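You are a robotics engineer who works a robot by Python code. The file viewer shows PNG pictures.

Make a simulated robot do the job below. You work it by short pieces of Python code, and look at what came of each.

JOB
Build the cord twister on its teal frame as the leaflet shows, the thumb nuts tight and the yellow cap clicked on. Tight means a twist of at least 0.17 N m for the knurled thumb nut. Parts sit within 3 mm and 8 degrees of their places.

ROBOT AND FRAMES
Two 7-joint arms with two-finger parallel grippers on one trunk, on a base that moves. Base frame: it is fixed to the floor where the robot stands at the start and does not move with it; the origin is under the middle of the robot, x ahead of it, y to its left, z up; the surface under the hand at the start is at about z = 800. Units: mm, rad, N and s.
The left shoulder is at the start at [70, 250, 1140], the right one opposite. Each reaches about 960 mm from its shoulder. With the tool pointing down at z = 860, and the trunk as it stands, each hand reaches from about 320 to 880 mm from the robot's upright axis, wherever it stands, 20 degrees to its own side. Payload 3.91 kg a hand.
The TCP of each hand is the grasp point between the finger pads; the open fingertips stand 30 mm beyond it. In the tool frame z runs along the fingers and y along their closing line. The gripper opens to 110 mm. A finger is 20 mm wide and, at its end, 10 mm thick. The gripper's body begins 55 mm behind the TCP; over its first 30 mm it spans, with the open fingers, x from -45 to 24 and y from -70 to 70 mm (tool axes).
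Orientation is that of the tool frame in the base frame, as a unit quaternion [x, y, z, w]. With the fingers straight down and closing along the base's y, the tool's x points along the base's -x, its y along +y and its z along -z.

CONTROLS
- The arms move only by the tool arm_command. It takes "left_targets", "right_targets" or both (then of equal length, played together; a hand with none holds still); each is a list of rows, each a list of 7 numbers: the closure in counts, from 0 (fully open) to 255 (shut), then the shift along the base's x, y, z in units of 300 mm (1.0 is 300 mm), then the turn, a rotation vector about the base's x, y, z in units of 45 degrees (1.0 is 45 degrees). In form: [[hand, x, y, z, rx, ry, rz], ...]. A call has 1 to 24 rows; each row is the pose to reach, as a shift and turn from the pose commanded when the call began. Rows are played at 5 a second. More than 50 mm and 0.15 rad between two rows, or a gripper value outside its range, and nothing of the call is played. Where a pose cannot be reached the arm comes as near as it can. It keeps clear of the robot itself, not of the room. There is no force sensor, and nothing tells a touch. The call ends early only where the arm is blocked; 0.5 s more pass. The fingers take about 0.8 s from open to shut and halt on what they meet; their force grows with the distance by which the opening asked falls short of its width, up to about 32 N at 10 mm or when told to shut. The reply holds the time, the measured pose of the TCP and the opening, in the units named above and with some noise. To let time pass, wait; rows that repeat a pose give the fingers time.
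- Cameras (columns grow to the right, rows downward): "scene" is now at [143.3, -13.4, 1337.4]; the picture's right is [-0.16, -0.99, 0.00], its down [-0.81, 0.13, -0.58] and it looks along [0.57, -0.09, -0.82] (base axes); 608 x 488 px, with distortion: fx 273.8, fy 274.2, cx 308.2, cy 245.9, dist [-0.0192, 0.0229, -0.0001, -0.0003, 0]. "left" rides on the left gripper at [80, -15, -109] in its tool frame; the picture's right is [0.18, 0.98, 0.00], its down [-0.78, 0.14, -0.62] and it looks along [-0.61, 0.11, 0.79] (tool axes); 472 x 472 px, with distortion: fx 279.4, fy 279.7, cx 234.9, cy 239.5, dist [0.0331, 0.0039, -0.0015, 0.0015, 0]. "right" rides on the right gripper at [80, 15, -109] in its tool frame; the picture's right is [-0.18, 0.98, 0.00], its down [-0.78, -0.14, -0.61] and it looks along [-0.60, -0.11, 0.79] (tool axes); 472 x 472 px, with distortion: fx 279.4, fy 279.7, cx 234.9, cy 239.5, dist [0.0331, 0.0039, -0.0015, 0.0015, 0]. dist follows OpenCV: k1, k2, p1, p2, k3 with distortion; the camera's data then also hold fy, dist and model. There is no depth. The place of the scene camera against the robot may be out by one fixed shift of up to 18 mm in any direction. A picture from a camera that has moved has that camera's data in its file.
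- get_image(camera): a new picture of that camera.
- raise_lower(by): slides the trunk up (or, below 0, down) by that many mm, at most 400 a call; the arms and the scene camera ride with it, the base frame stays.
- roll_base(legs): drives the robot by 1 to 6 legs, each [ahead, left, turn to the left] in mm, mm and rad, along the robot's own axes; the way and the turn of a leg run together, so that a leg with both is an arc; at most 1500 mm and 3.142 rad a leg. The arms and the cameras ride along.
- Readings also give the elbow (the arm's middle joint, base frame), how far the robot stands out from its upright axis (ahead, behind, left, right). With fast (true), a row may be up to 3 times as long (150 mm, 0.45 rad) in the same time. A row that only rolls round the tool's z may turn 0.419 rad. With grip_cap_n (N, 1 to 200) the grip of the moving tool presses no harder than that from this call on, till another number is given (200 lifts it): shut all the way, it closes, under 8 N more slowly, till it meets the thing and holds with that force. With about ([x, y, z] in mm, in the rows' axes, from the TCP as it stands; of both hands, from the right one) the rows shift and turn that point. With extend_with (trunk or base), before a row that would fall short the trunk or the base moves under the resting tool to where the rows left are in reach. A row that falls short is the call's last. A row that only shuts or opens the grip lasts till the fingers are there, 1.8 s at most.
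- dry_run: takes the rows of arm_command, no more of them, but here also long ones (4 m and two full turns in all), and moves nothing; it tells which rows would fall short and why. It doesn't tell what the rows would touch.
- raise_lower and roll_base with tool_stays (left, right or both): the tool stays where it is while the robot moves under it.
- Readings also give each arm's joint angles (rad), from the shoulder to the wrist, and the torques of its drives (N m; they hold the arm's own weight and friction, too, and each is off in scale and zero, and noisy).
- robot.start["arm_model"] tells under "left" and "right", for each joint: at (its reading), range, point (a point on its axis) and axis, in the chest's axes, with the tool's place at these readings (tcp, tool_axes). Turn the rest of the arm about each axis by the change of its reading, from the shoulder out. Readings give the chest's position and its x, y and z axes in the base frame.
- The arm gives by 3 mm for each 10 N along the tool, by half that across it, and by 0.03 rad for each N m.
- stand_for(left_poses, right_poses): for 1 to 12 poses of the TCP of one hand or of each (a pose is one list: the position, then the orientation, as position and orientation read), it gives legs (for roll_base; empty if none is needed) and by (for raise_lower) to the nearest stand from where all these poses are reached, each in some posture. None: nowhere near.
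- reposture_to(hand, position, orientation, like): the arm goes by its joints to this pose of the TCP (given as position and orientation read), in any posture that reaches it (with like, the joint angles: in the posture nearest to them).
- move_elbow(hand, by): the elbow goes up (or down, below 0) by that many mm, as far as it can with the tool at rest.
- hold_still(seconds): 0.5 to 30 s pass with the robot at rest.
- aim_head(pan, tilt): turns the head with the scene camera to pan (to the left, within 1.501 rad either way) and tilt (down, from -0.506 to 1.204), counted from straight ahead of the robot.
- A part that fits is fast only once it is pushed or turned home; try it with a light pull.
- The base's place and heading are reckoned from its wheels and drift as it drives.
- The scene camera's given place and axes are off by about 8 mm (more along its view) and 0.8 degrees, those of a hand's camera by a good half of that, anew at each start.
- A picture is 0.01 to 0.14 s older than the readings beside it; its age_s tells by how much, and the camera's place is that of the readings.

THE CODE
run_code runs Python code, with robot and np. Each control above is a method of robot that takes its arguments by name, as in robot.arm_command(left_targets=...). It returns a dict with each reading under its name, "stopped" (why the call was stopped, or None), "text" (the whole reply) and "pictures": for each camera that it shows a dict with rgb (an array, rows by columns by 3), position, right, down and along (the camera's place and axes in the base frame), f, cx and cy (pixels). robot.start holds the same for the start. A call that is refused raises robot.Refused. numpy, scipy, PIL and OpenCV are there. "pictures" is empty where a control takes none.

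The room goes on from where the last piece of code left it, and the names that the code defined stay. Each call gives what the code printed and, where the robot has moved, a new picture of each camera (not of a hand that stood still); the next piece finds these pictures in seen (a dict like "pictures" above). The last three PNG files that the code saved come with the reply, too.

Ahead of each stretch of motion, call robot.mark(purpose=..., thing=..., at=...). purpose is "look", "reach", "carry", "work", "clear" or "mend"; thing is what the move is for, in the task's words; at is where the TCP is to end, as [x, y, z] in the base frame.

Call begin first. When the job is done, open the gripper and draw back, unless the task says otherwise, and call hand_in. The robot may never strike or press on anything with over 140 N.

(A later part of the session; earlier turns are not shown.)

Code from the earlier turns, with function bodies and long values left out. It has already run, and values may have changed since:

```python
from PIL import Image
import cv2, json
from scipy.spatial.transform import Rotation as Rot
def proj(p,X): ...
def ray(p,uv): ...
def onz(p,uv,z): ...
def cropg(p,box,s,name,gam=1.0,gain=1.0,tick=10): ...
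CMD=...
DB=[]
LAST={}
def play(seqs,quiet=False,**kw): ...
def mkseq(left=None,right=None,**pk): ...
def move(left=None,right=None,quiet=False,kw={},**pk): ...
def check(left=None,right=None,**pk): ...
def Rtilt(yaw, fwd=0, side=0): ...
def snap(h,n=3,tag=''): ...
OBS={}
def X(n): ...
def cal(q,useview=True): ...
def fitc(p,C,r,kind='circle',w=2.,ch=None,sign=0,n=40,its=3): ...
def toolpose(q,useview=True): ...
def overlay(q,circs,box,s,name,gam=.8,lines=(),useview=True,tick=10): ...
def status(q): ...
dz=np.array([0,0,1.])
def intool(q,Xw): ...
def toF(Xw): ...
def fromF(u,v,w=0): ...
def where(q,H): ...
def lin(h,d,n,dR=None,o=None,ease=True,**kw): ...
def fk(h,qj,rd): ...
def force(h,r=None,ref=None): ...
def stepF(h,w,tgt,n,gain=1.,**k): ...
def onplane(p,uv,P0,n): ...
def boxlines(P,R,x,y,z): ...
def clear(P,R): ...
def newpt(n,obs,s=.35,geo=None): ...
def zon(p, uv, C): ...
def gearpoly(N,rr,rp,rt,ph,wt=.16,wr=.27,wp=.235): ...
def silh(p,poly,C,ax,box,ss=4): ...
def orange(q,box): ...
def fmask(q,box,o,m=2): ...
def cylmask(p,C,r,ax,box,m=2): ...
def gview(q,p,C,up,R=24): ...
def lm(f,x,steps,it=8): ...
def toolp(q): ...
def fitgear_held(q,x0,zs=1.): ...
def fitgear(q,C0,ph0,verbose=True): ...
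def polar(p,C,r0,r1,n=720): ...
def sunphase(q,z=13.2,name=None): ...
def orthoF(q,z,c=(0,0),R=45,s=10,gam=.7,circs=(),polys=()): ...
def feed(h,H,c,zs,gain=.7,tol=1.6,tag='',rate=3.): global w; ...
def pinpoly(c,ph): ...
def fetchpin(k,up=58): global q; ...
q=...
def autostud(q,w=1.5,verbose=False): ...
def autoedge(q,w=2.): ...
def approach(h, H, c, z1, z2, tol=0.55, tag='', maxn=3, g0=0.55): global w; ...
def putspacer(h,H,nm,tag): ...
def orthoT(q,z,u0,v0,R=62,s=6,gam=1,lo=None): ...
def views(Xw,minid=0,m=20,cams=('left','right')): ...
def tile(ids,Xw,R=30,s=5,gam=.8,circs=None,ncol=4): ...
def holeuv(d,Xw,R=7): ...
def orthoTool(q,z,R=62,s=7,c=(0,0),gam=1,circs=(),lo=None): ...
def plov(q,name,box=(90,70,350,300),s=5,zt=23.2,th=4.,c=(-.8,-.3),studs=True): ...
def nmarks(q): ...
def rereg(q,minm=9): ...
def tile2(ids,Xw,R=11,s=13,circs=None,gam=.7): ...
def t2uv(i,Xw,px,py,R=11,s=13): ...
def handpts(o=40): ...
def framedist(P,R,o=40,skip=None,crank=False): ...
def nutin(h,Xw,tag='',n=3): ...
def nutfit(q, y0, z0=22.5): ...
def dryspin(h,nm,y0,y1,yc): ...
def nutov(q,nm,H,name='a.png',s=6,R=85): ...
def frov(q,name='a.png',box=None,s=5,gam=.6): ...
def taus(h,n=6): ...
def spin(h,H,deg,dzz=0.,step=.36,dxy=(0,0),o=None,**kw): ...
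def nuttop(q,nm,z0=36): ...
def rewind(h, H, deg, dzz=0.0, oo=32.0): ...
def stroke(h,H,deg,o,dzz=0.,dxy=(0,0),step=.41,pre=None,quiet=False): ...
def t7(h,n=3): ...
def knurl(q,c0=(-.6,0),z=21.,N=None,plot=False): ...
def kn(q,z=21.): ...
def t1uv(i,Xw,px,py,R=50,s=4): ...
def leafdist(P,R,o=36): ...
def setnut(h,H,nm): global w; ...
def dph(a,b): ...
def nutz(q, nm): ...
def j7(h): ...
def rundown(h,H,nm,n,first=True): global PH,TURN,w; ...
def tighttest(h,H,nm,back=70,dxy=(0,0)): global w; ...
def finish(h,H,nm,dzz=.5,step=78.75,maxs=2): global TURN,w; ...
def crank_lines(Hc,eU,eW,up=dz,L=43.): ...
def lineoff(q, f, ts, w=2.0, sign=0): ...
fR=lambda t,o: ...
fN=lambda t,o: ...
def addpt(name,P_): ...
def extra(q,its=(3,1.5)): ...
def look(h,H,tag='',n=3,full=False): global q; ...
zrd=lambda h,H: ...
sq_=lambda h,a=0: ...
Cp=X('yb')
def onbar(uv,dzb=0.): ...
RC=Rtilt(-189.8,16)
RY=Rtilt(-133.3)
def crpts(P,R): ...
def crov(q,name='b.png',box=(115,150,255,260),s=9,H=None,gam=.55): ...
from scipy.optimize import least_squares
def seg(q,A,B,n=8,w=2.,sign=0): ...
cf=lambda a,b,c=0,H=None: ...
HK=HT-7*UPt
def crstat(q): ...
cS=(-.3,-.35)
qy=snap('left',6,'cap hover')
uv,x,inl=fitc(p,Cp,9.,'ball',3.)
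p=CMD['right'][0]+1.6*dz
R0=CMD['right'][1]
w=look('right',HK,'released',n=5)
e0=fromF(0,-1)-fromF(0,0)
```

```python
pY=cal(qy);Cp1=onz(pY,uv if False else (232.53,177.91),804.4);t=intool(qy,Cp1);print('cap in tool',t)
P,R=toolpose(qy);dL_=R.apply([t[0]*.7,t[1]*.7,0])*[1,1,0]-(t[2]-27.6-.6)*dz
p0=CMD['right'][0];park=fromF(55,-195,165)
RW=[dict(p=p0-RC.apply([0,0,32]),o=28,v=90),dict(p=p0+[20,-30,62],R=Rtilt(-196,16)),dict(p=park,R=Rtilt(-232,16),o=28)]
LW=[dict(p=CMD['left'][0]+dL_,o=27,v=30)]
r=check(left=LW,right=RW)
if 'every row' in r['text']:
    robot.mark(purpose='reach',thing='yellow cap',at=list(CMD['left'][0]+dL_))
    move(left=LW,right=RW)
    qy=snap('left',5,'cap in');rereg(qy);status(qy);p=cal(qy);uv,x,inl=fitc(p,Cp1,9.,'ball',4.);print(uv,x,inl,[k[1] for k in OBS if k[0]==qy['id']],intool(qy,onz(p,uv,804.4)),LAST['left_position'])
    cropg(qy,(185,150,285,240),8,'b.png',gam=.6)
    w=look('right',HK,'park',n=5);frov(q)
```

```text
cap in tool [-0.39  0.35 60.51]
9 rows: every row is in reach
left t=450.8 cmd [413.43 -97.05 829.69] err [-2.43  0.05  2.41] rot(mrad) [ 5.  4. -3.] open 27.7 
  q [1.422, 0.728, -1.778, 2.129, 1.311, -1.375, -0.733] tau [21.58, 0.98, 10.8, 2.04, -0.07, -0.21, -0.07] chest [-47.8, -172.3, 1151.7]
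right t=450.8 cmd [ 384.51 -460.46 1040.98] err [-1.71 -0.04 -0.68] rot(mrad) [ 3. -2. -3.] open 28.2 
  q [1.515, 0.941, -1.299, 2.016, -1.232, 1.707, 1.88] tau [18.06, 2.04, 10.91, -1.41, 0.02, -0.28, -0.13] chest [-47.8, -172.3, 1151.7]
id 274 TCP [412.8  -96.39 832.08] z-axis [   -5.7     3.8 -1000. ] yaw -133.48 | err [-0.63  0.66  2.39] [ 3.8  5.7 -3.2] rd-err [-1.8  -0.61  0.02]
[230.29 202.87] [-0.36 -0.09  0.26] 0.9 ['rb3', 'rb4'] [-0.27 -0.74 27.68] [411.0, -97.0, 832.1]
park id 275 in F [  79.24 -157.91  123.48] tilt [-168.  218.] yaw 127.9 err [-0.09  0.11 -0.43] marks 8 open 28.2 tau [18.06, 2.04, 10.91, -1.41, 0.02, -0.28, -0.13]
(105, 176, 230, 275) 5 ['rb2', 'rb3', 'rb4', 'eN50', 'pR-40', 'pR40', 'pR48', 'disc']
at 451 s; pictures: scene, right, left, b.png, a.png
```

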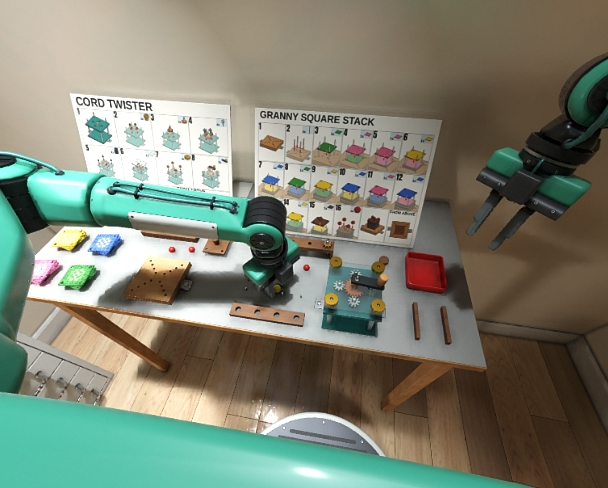

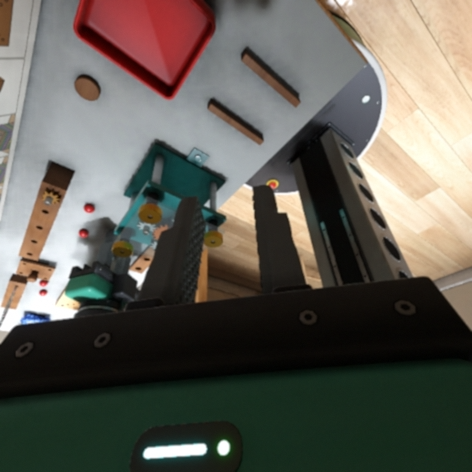

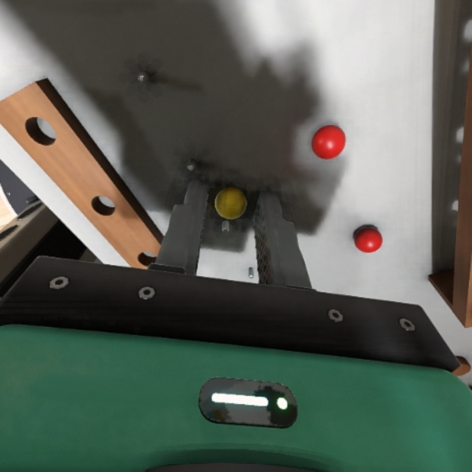

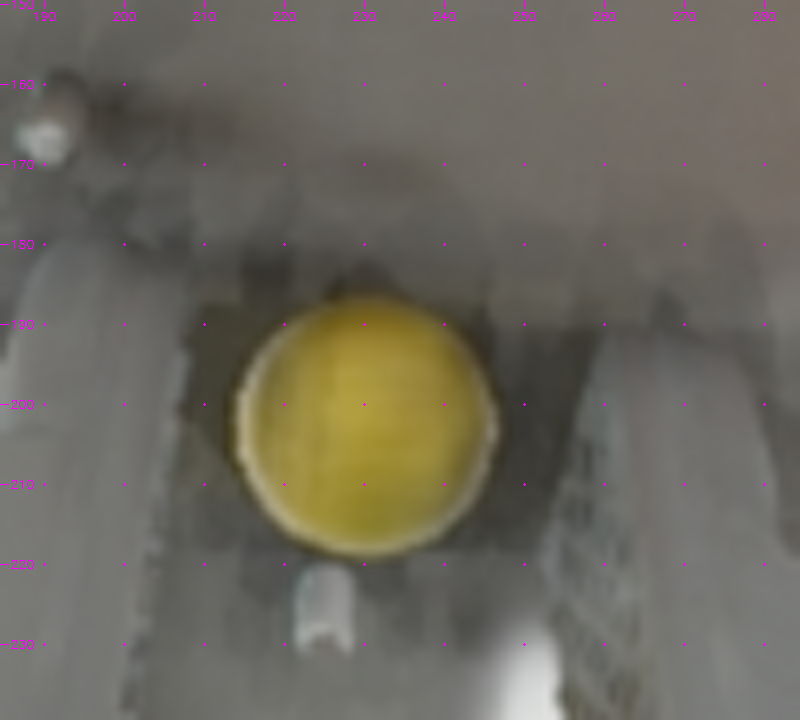

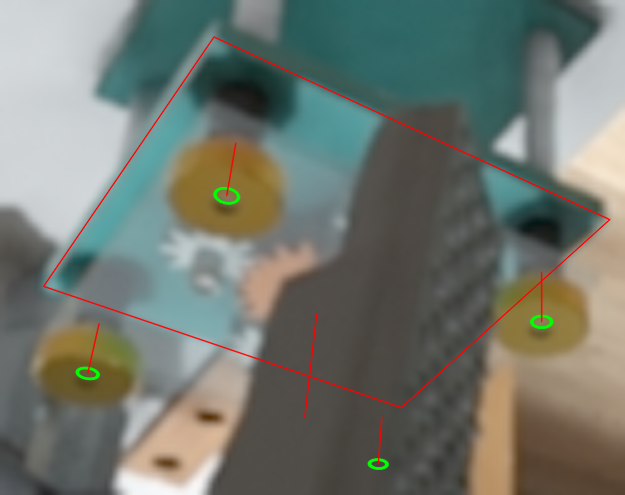

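```python
P,R=toolpose(qy);p=CMD['left'][0]+R.apply([0,-.7,0])*[1,1,0]-.3*dz;R0=CMD['left'][1]
play({'left':[(p,R0,23.),(p,R0,19.),(p,R0,6.),(p,R0,6.)]})
qy=snap('left',6,'cap held');rereg(qy);status(qy);zc=(toolpose(qy)[0][2]+LAST['left_position'][2])/2-804.4
def ballin(q,z):
    tp=toolp(q);uv,x,inl=fitc(tp,np.array([0,0,z]),9.,'ball',3.);c_,v=ray(tp,uv);return (c_+v*(z-c_[2])/v[2]).round(2),x.round(2),inl
print(zc,ballin(qy,zc));HC=ballin(qy,zc)[0]
overlay(toolp(qy),[(HC,9,'ball')],(195,165,270,240),10,'b.png',gam=.6);
```

```text
left t=452.2 cmd [412.92 -96.57 829.39] err [-2.42 -0.43  2.51] rot(mrad) [ 3. -3. -3.] open 15.5 
  q [1.422, 0.728, -1.78, 2.135, 1.302, -1.377, -0.728] tau [21.82, 0.64, 10.74, 1.95, -0.05, -0.22, -0.09] chest [-47.7, -172.3, 1151.7]
id 276 TCP [412.31 -96.71 831.14] z-axis [    2.7     3.7 -1000. ] yaw -133.46 | err [-0.62 -0.14  1.75] [ 3.7 -2.7 -2.8] rd-err [-1.81 -0.29  0.76]
27.12037347206126 (array([ 0.27,  0.07, 27.12]), array([ 0.2 , -0.38,  0.21]), np.float64(0.8))
at 452 s; pictures: scene, left, b.png
```

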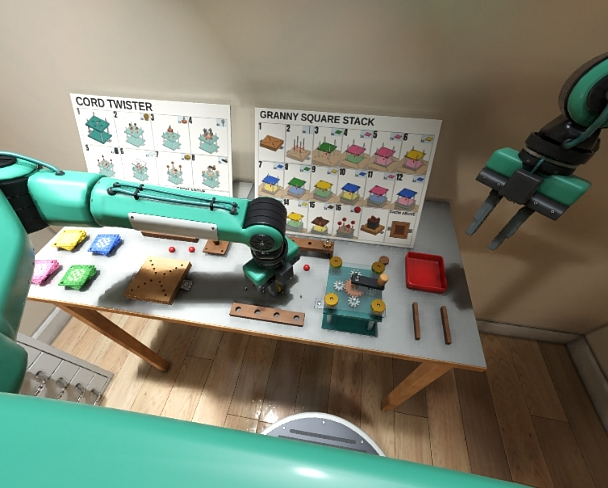

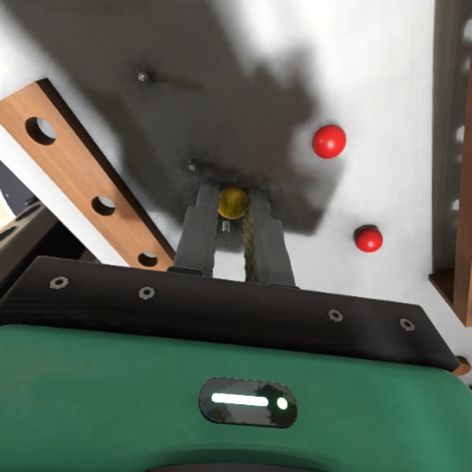

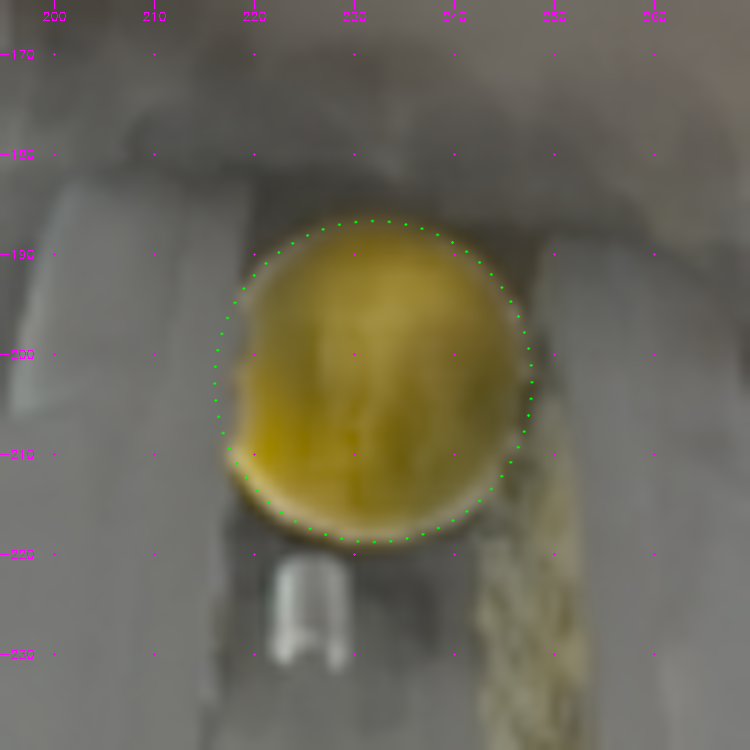

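```python
HB=HC+[0,0,5.9];tg=fromF(-.2,-.6,69)-RY.apply(HB)-np.array([-1.2,.6,1.6]);p0=CMD['left'][0]
LW=[dict(p=p0+45*dz,v=140),dict(p=p0+[-8,-25,125]),dict(p=tg+[15,55,16]),dict(p=tg+[2,7,6]),dict(p=tg,v=30)]
print([framedist(s[0],s[1],16)[1] for s in mkseq(LW,None)['left']]);r=check(left=LW)
def capov(q,name='a.png',box=(175,130,295,250),s=9,c=(-.2,-.6)):
    overlay(q,[(where(q,HC),9,'ball'),(fromF(c[0],c[1],52),1.5),(fromF(c[0],c[1],44),2.4)],box,s,name,gam=.6,lines=[[fromF(c[0]+3.4*a,c[1]+3.4*b,43.7) for a,b in((1,1),(1,-1),(-1,-1),(-1,1),(1,1))]])
if 'every row' in r['text']:
    robot.mark(purpose='carry',thing='yellow cap',at=list(tg))
    move(left=LW);w=look('left',HB,'cap',n=6);print(ballin(q,HC[2]));capov(q);frov(q,'b.png')
```

```text
[60.3, 63.1, 73.6, 71.2, 50.2, 47.0, 31.2, 21.9, 16.4]
9 rows: every row is in reach
left t=455.0 cmd [ 364.28 -260.24  976.4 ] err [-1.58  1.74  2.3 ] rot(mrad) [ 3.  3. -1.] open 15.5 
  q [1.646, 0.297, -1.587, 2.021, 1.639, -1.546, -0.449] tau [24.48, 0.61, 12.05, -0.52, -0.04, -0.2, -0.08] chest [-48.2, -172.4, 1149.1]
cap id 277 in F [ 1.2   0.9  68.77] tilt [-5.  2.] yaw -133.4 err [0.59 1.77 1.37] marks 10 open 15.5 tau [24.48, 0.61, 12.05, -0.52, -0.04, -0.2, -0.08]
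(array([ 0.56,  0.09, 27.12]), array([ 0.32, -0.83,  0.02]), np.float64(0.575))
(109, 29, 332, 254) 5 ['eF-33', 'eF-20', 'eF7', 'eF20', 'eN-7', 'eN7', 'nFR', 'nNL', 'nFL', 'disc']
at 455 s; pictures: scene, left, a.png, b.png
```

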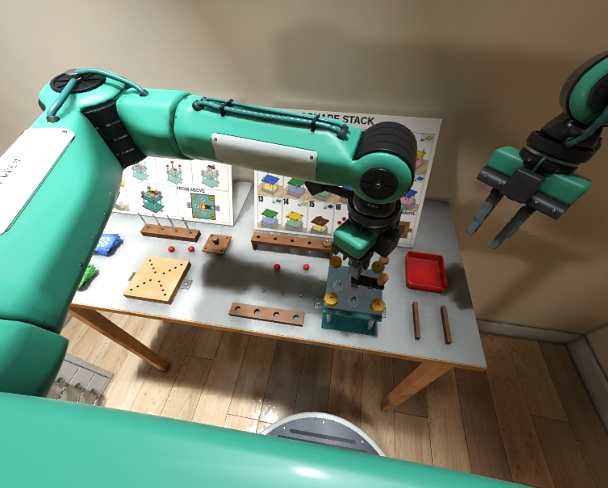

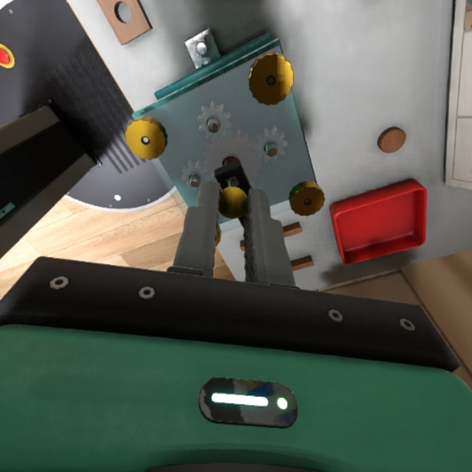

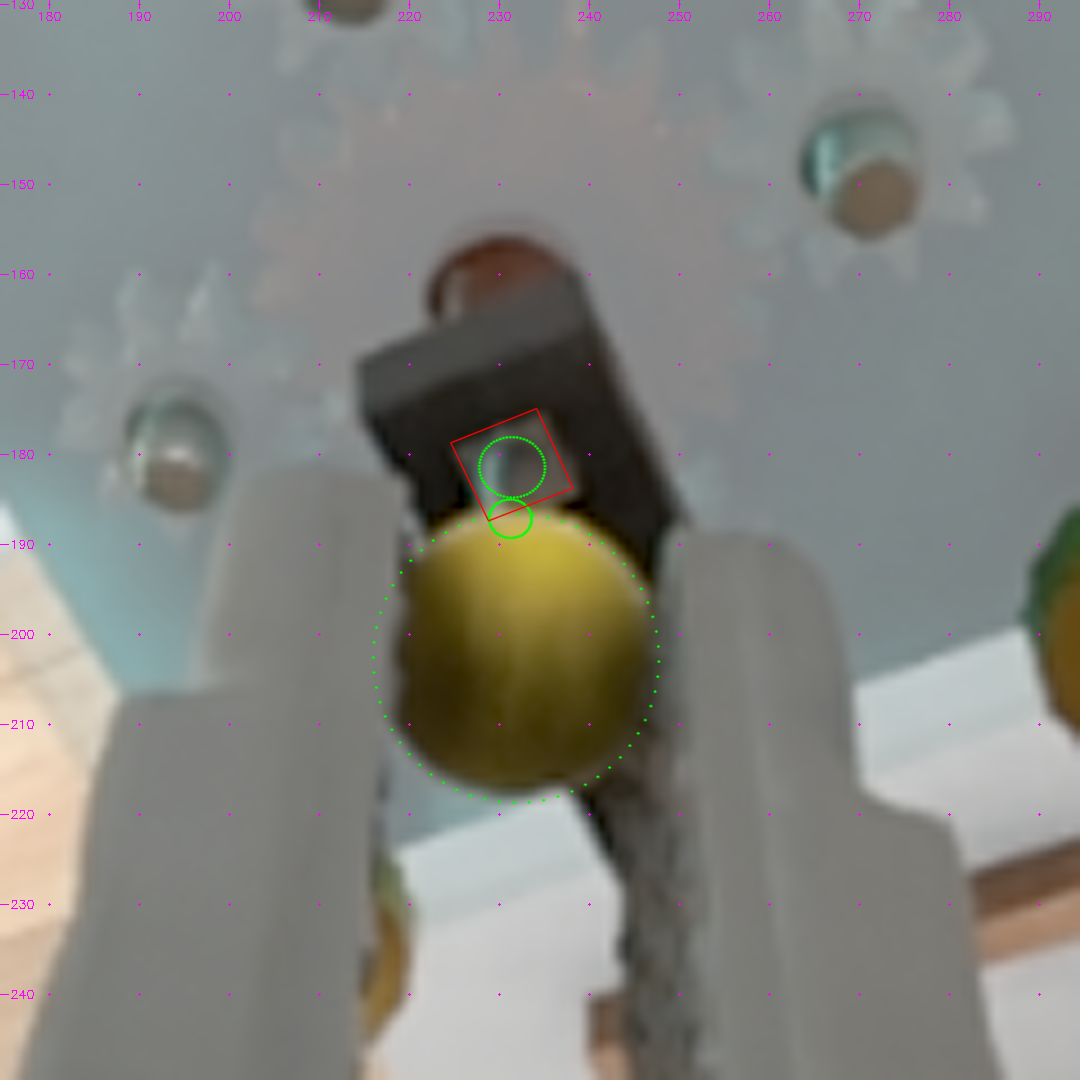

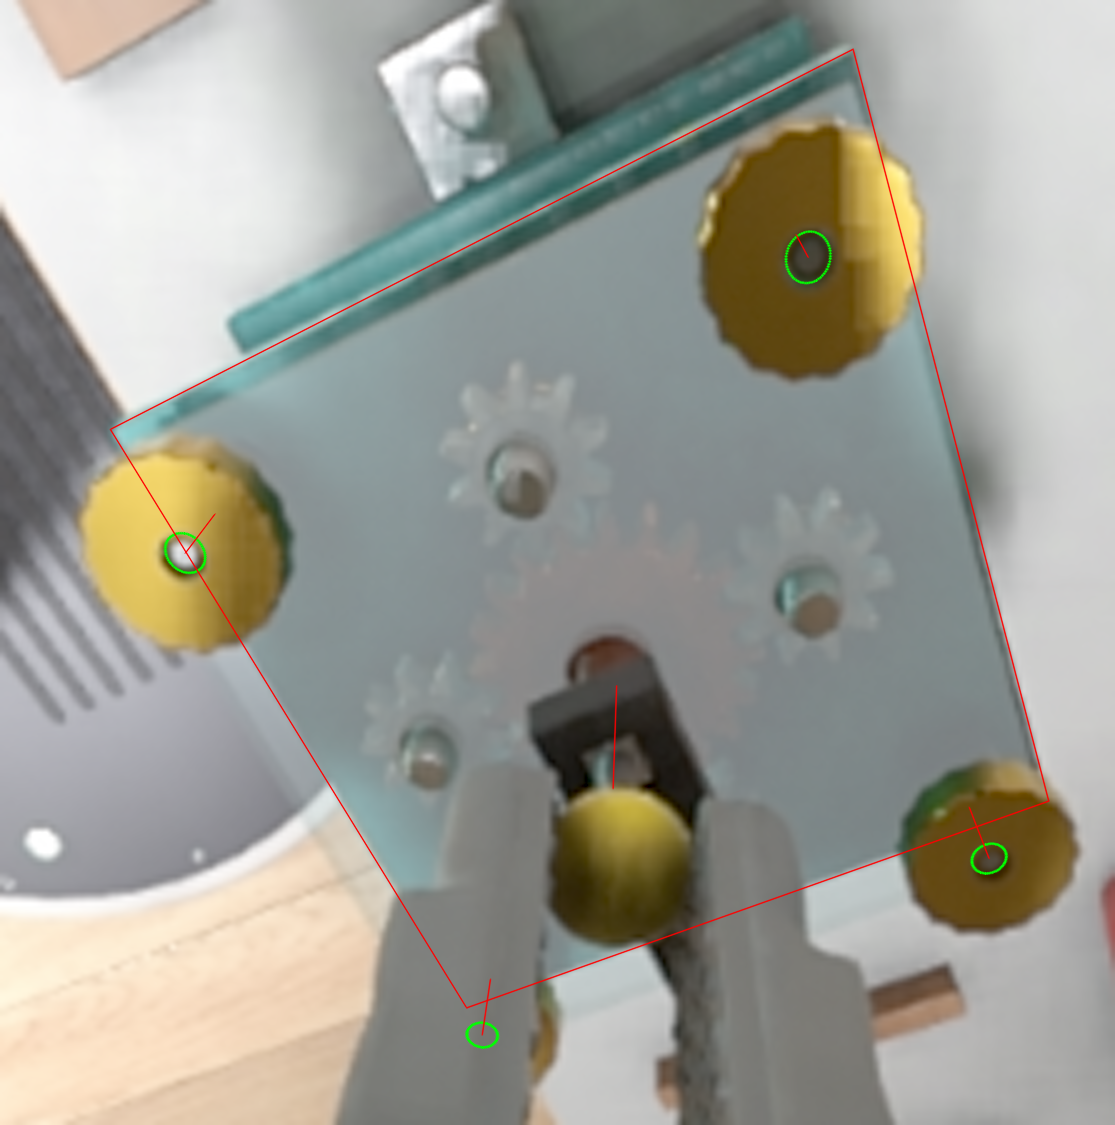

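```python
HC=np.array([.4,.08,27.1]);HB=HC+[0,0,5.9];w=toF(where(q,HB));cS=(-.1,-1.1)
ok=approach('left',HB,cS,56,53.3,tol=.5,tag='cap',g0=.65);print(ok)
if ok: ok=feed('left',HB,cS,[50],gain=.6,tag='cap',rate=1.5,tol=1.5)
print(ballin(q,HC[2]));capov(q,c=cS)
```

```text
cap id 278 in F [-0.8   0.17 54.46] tilt [-4.  3.] yaw -133.4 err [-0.51  2.45 -0.16] marks 12 open 15.5 tau [23.82, -0.04, 11.78, -0.38, -0.16, -0.16, -0.03]
cap id 279 in F [ 0.48 -2.03 54.25] tilt [-5.  4.] yaw -133.4 err [0.07 1.01 0.79] marks 12 open 15.5 tau [23.62, 0.11, 11.66, -0.57, -0.16, -0.13, -0.09]
cap id 280 in F [-0.89 -1.56 53.36] tilt [-3.  0.] yaw -133.3 err [-0.97  1.11  0.84] marks 11 open 15.5 tau [23.81, -0.08, 11.62, -0.36, -0.17, -0.11, -0.02]
cap id 281 in F [-0.3  -1.72 53.05] tilt [-4.  3.] yaw -133.4 err [-0.98  0.55  0.6 ] marks 12 open 15.5 tau [24.11, 0.77, 12.05, -0.81, 0.04, -0.24, -0.08]
False
(array([ 0.54,  0.15, 27.1 ]), array([ 0.43, -0.77, -0.  ]), np.float64(0.575))
at 458 s; pictures: scene, left, a.png
```

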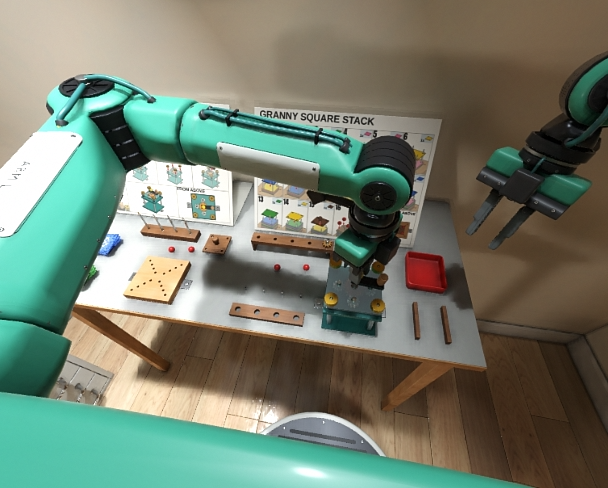

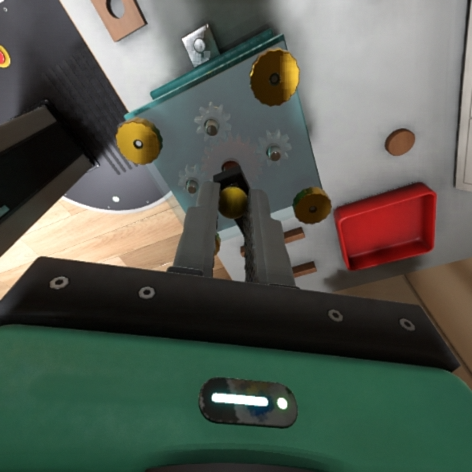

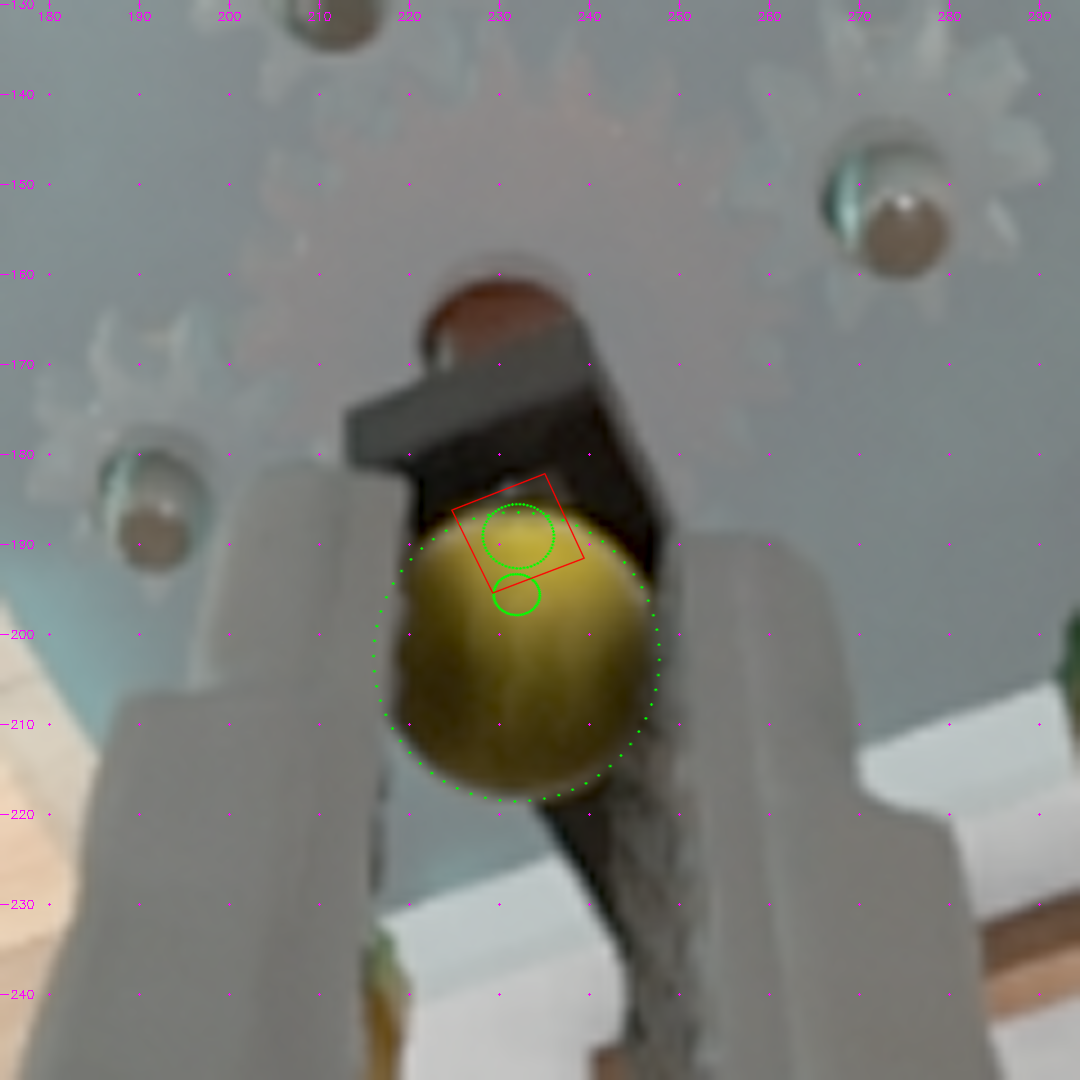

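```python
t0=np.array(LAST['left_joint torques'])
for z_ in (50,47.5):
    ok=feed('left',HB,cS,[z_],gain=.5,tag='cap',rate=1.5,tol=1.3)
    if not ok: break
print(ballin(q,HC[2]),zrd('left',HB));capov(q,c=cS)
```

```text
cap id 282 in F [-1.26 -0.84 49.39] tilt [-5.  2.] yaw -133.4 err [-1.89  1.31 -0.01] marks 12 open 15.5 tau [23.82, -0.03, 11.72, -0.33, -0.14, -0.15, -0.03]
cap id 283 in F [-0.74 -0.89 47.81] tilt [-5.  3.] yaw -133.4 err [-1.96  1.37  0.3 ] marks 12 open 15.5 tau [23.76, 0.0, 11.79, -0.18, -0.15, -0.13, -0.03]
(array([ 0.55,  0.15, 27.1 ]), array([ 0.43, -0.79,  0.  ]), np.float64(0.575)) [-1.86 -2.69 48.82]
at 460 s; pictures: scene, left, a.png
```

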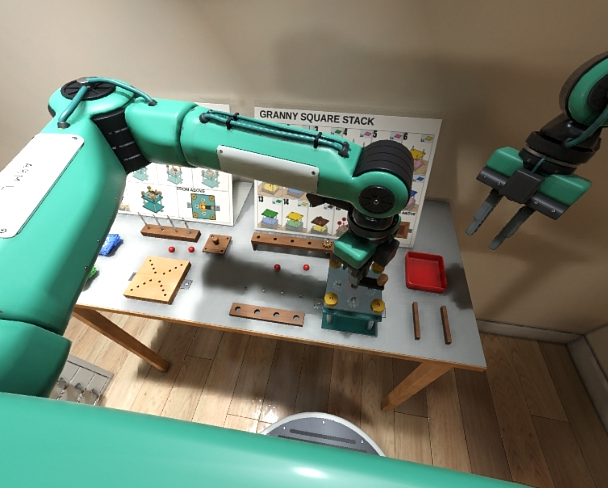

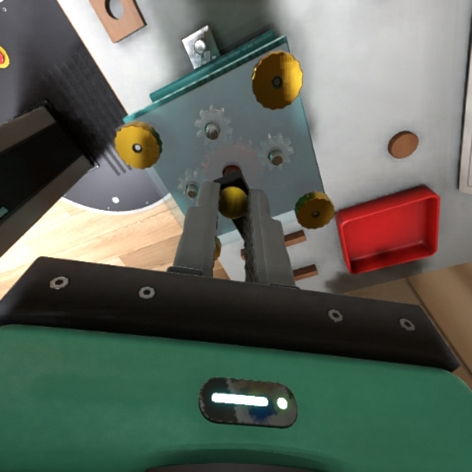

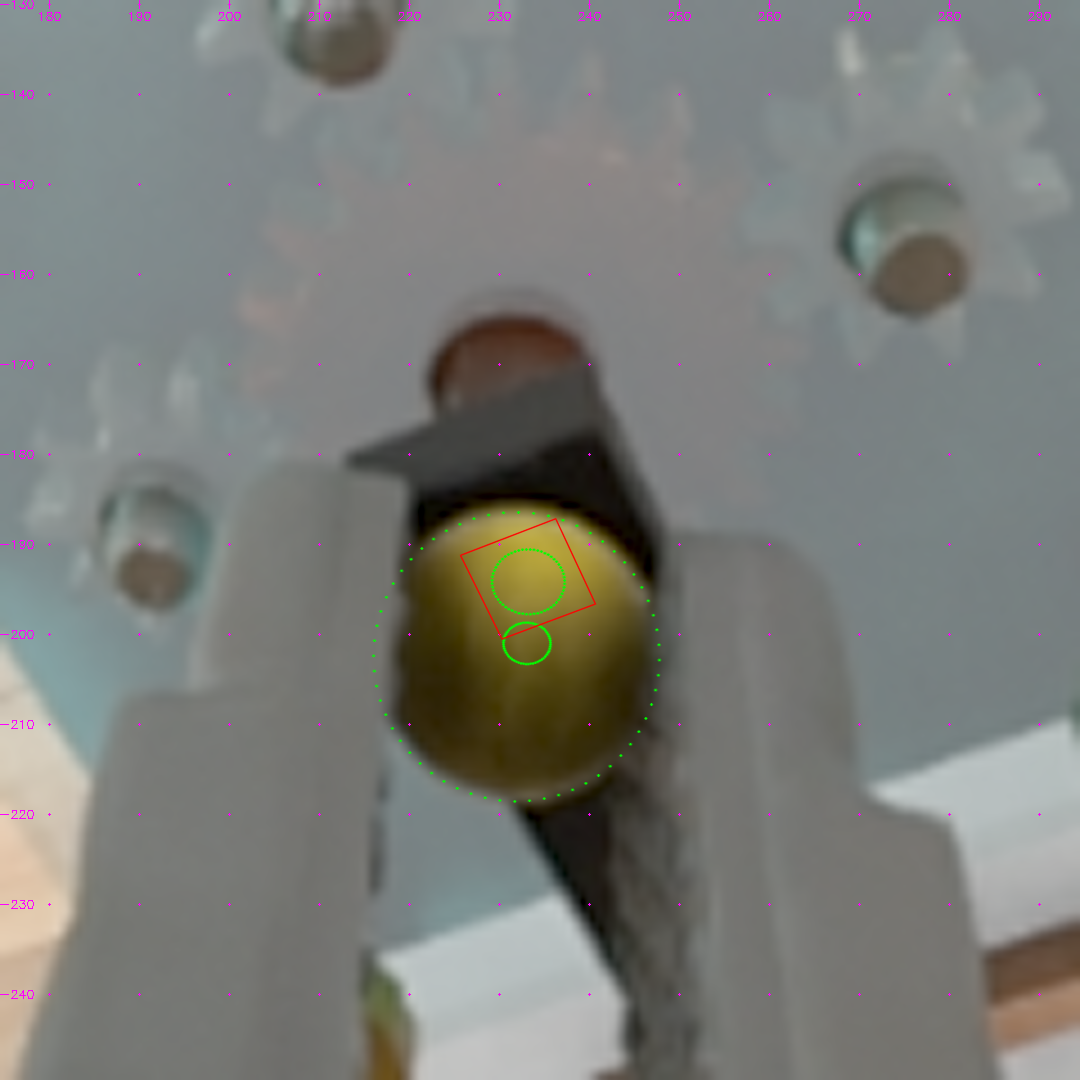

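```python
robot.mark(purpose='work',thing='yellow cap',at=list(CMD['left'][0]-6*dz))
cS=(-.2,-.3);T0=np.array([23.8,0,11.75,-.25])
def load():
    t=np.array(LAST['left_joint torques'][:4])-T0;return round(-(t[0]+t[2])/(.45+.42),1)
for k in range(3):
    stepF('left',w,[cS[0],cS[1],w[2]-2.],2,gain=.4 if k==0 else .2);w=look('left',HB,'press');print('   load N',load(),'ball',ballin(q,HC[2])[0],'read z %.1f'%zrd('left',HB)[2])
capov(q,c=cS)
```

```text
press id 284 in F [ 0.22 -0.19 45.67] tilt [-4.  3.] yaw -133.4 err [-1.17  1.72  0.15] marks 11 open 15.5 tau [23.92, -0.14, 11.57, -0.67, -0.02, -0.25, -0.06]
   load N 0.1 ball [ 0.5  0.2 27.1] read z 45.8
press id 285 in F [ 0.26 -0.46 45.44] tilt [-3.  3.] yaw -133.4 err [-1.11  1.44  1.93] marks 10 open 15.5 tau [22.04, -0.41, 10.17, -0.67, -0.24, -0.05, -0.05]
   load N 3.8 ball [ 0.5   0.22 27.1 ] read z 45.5
press id 286 in F [ 0.85 -0.48 45.07] tilt [-4.  4.] yaw -133.5 err [-0.41  1.25  3.55] marks 11 open 15.5 tau [21.21, 0.38, 9.44, -1.16, -0.46, -0.01, -0.09]
   load N 5.6 ball [ 0.5   0.21 27.1 ] read z 45.3
at 462 s; pictures: scene, a.png
```

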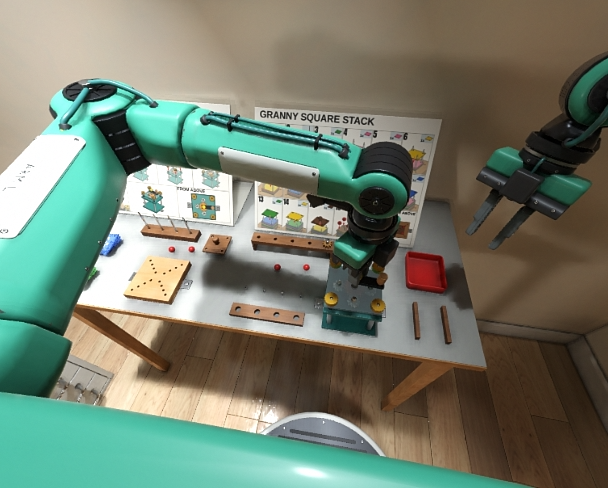

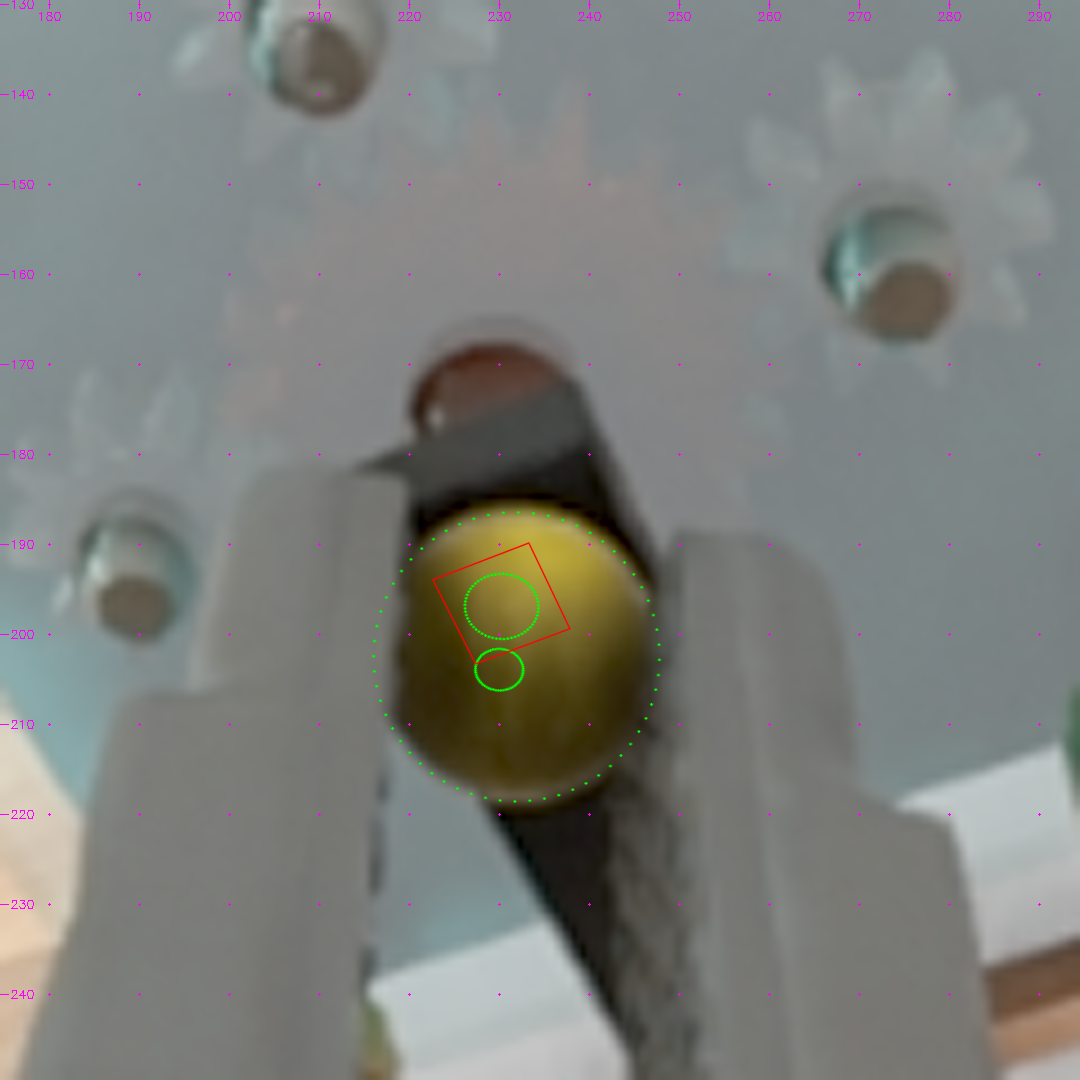

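```python
for k in range(3):
    stepF('left',w,[cS[0],cS[1],w[2]-2.],2,gain=.3);w=look('left',HB,'press');b=ballin(q,HC[2])[0];print('   load N',load(),'ball',b,'read z %.1f'%zrd('left',HB)[2])
    if w[2]<44.2 or abs(b[0]-.5)>.6: break
capov(q,c=cS)
```

```text
press id 287 in F [ 0.15 -0.26 44.12] tilt [-5.  5.] yaw -133.4 err [-0.75  1.43  4.6 ] marks 10 open 15.5 tau [20.37, -0.45, 8.45, -1.33, -0.65, 0.19, -0.1]
   load N 7.7 ball [ 0.46  0.22 27.1 ] read z 45.8
at 463 s; pictures: scene, a.png
```

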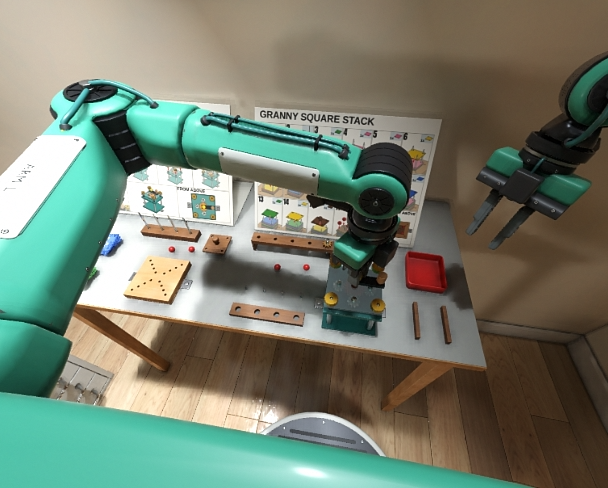

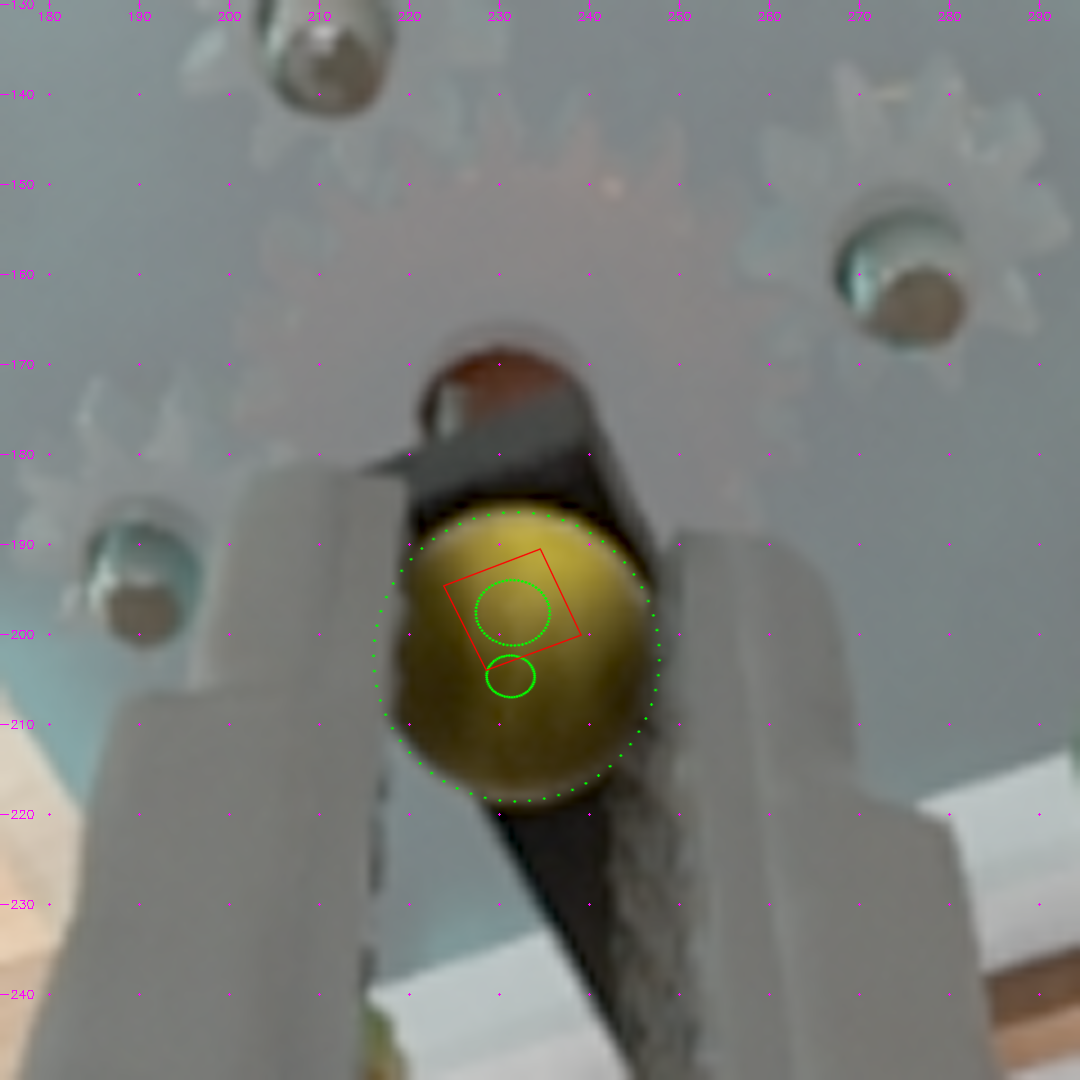

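```python
FEAT=[fromF(42,42,32.6),fromF(-42,42,32.6),fromF(42,-42,32.6),fromF(30,0,24),fromF(0,30,24),fromF(-30,0,24),X('disc'),fromF(55,55,0),fromF(-55,55,0),fromF(0,66,-73),fromF(52,42,32.6),fromF(-52,42,32.6),fromF(52,-42,32.6)]
def relz(q0,q1):
    p0=cal(q0);p1=cal(q1);F_=np.array(FEAT);u0=proj(p0,F_).astype(np.float32);g=proj(p1,F_).astype(np.float32)
    G=lambda q_:np.clip(255*(q_['f32'].mean(2)/255)**.7,0,255).astype(np.uint8)
    u1,st,e=cv2.calcOpticalFlowPyrLK(G(q0),G(q1),u0[:,None],g[:,None].copy(),winSize=(17,17),maxLevel=0,flags=cv2.OPTFLOW_USE_INITIAL_FLOW,criteria=(3,50,.001));u1=u1[:,0];ok=st[:,0]>0
    B=where(q0,HB)
    def res(x):
        Rr=Rot.from_rotvec(x[3:]/1000);return np.r_[(proj(p0,Rr.inv().apply(F_-B-x[:3])+B)-u1)[ok].ravel()/.15,x[3:]/3.]
    s=least_squares(res,np.zeros(6),loss='soft_l1');return (toF(B+s.x[:3])).round(2),s.x[3:].round(1),round(np.sqrt(np.median(s.fun[:-3]**2))*.15,2)
for i in range(282,288): print(i,relz(DB[284],DB[i]))
```

```text
282 (array([-0.95, -0.77, 49.96]), array([ 3.4, -0.9, -0.6]), np.float64(0.28))
283 (array([-0.55, -0.94, 47.98]), array([ 2.3, -2.3,  1.9]), np.float64(0.2))
284 (array([ 0.22, -0.19, 45.67]), array([-0.,  0., -0.]), np.float64(0.0))
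285 (array([ 0.3 , -0.49, 45.43]), array([ 0.4,  0.3, -0.2]), np.float64(0.1))
286 (array([ 0.7 , -0.44, 45.23]), array([ 0.2, -0.6,  1.2]), np.float64(0.13))
287 (array([ 0.09, -0.28, 44.17]), array([ 1.7, -1.3,  1.4]), np.float64(0.12))
at 463 s; pictures: none, as the robot has not moved
```

```python
for k in range(2):
    lin('left',[0,0,-2.],2,ease=False,quiet=True);w=look('left',HB,'press',n=4);b=ballin(q,HC[2])[0];print('   load N',load(),'ball',b,'read z %.1f'%zrd('left',HB)[2],relz(DB[284],q))
    if abs(b[0]-.5)>.6: break
capov(q,c=cS)
```

```text
press id 288 in F [-0.05 -0.32 44.07] tilt [-2.  4.] yaw -133.4 err [-1.04  1.43  6.56] marks 10 open 15.5 tau [17.94, -0.19, 6.21, -0.36, -0.47, 0.31, -0.1]
   load N 13.1 ball [ 0.47  0.24 27.1 ] read z 45.7 (array([ 0.05, -0.37, 44.24]), array([ 4.1, -2.2,  1. ]), np.float64(0.13))
press id 289 in F [-0.02 -0.16 43.78] tilt [-3.  4.] yaw -133.4 err [-0.96  1.61  8.27] marks 11 open 15.5 tau [16.26, -0.8, 3.75, -0.2, -0.41, 0.24, -0.03]
   load N 17.9 ball [ 0.46  0.23 27.1 ] read z 45.7 (array([ 0.19, -0.13, 44.37]), array([ 1. ,  0.6, -0.5]), np.float64(0.16))
at 464 s; pictures: scene, a.png
```

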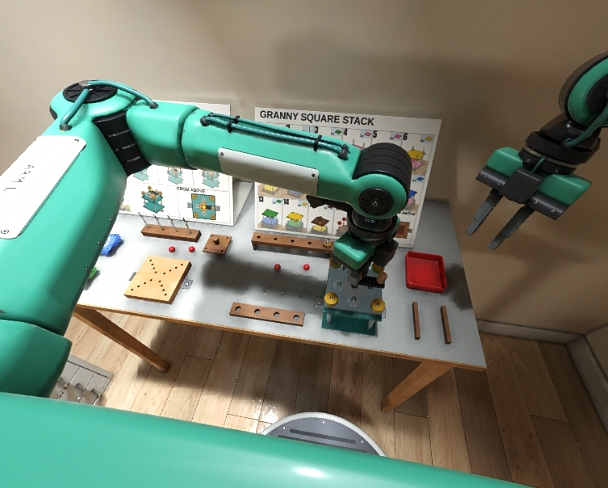

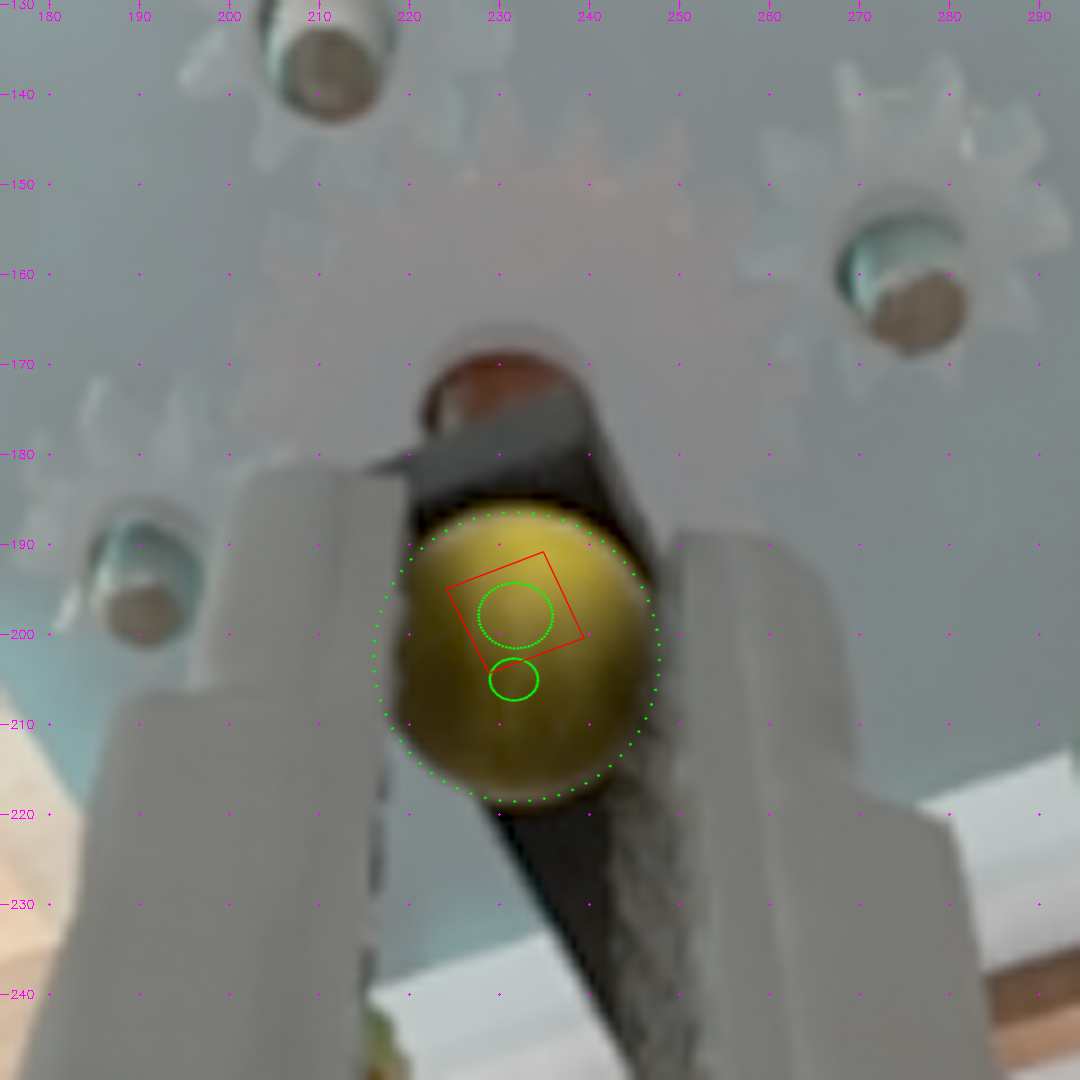

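```python
qa=q
lin('left',[0,0,10.],4,quiet=True);w=look('left',HB,'pull',n=4);print('   load N',load(),'ball',ballin(q,HC[2])[0],'read z %.1f'%zrd('left',HB)[2],relz(DB[284],q))
qb=q
if load()>-2.5:
    lin('left',[0,0,1.8],2,ease=False,quiet=True);w=look('left',HB,'pull',n=4);print('   load N',load(),'ball',ballin(q,HC[2])[0],'read z %.1f'%zrd('left',HB)[2],relz(DB[284],q))
Image.fromarray(np.hstack([cropg(a,(205,150,265,240),7,None,gam=.55) for a in (qa,qb,q)])).save('a.png')
```

```text
pull id 290 in F [ 0.32 -0.12 44.82] tilt [-8.  4.] yaw -133.4 err [-0.45  1.56 -0.69] marks 12 open 15.5 tau [25.92, 1.19, 13.51, -1.2, -0.98, -0.23, -0.05]
   load N -4.5 ball [ 0.45  0.25 27.1 ] read z 46.4 (array([ 0.04, -0.09, 44.88]), array([0.7, 2.5, 1.9]), np.float64(0.13))
at 465 s; pictures: scene, a.png
```

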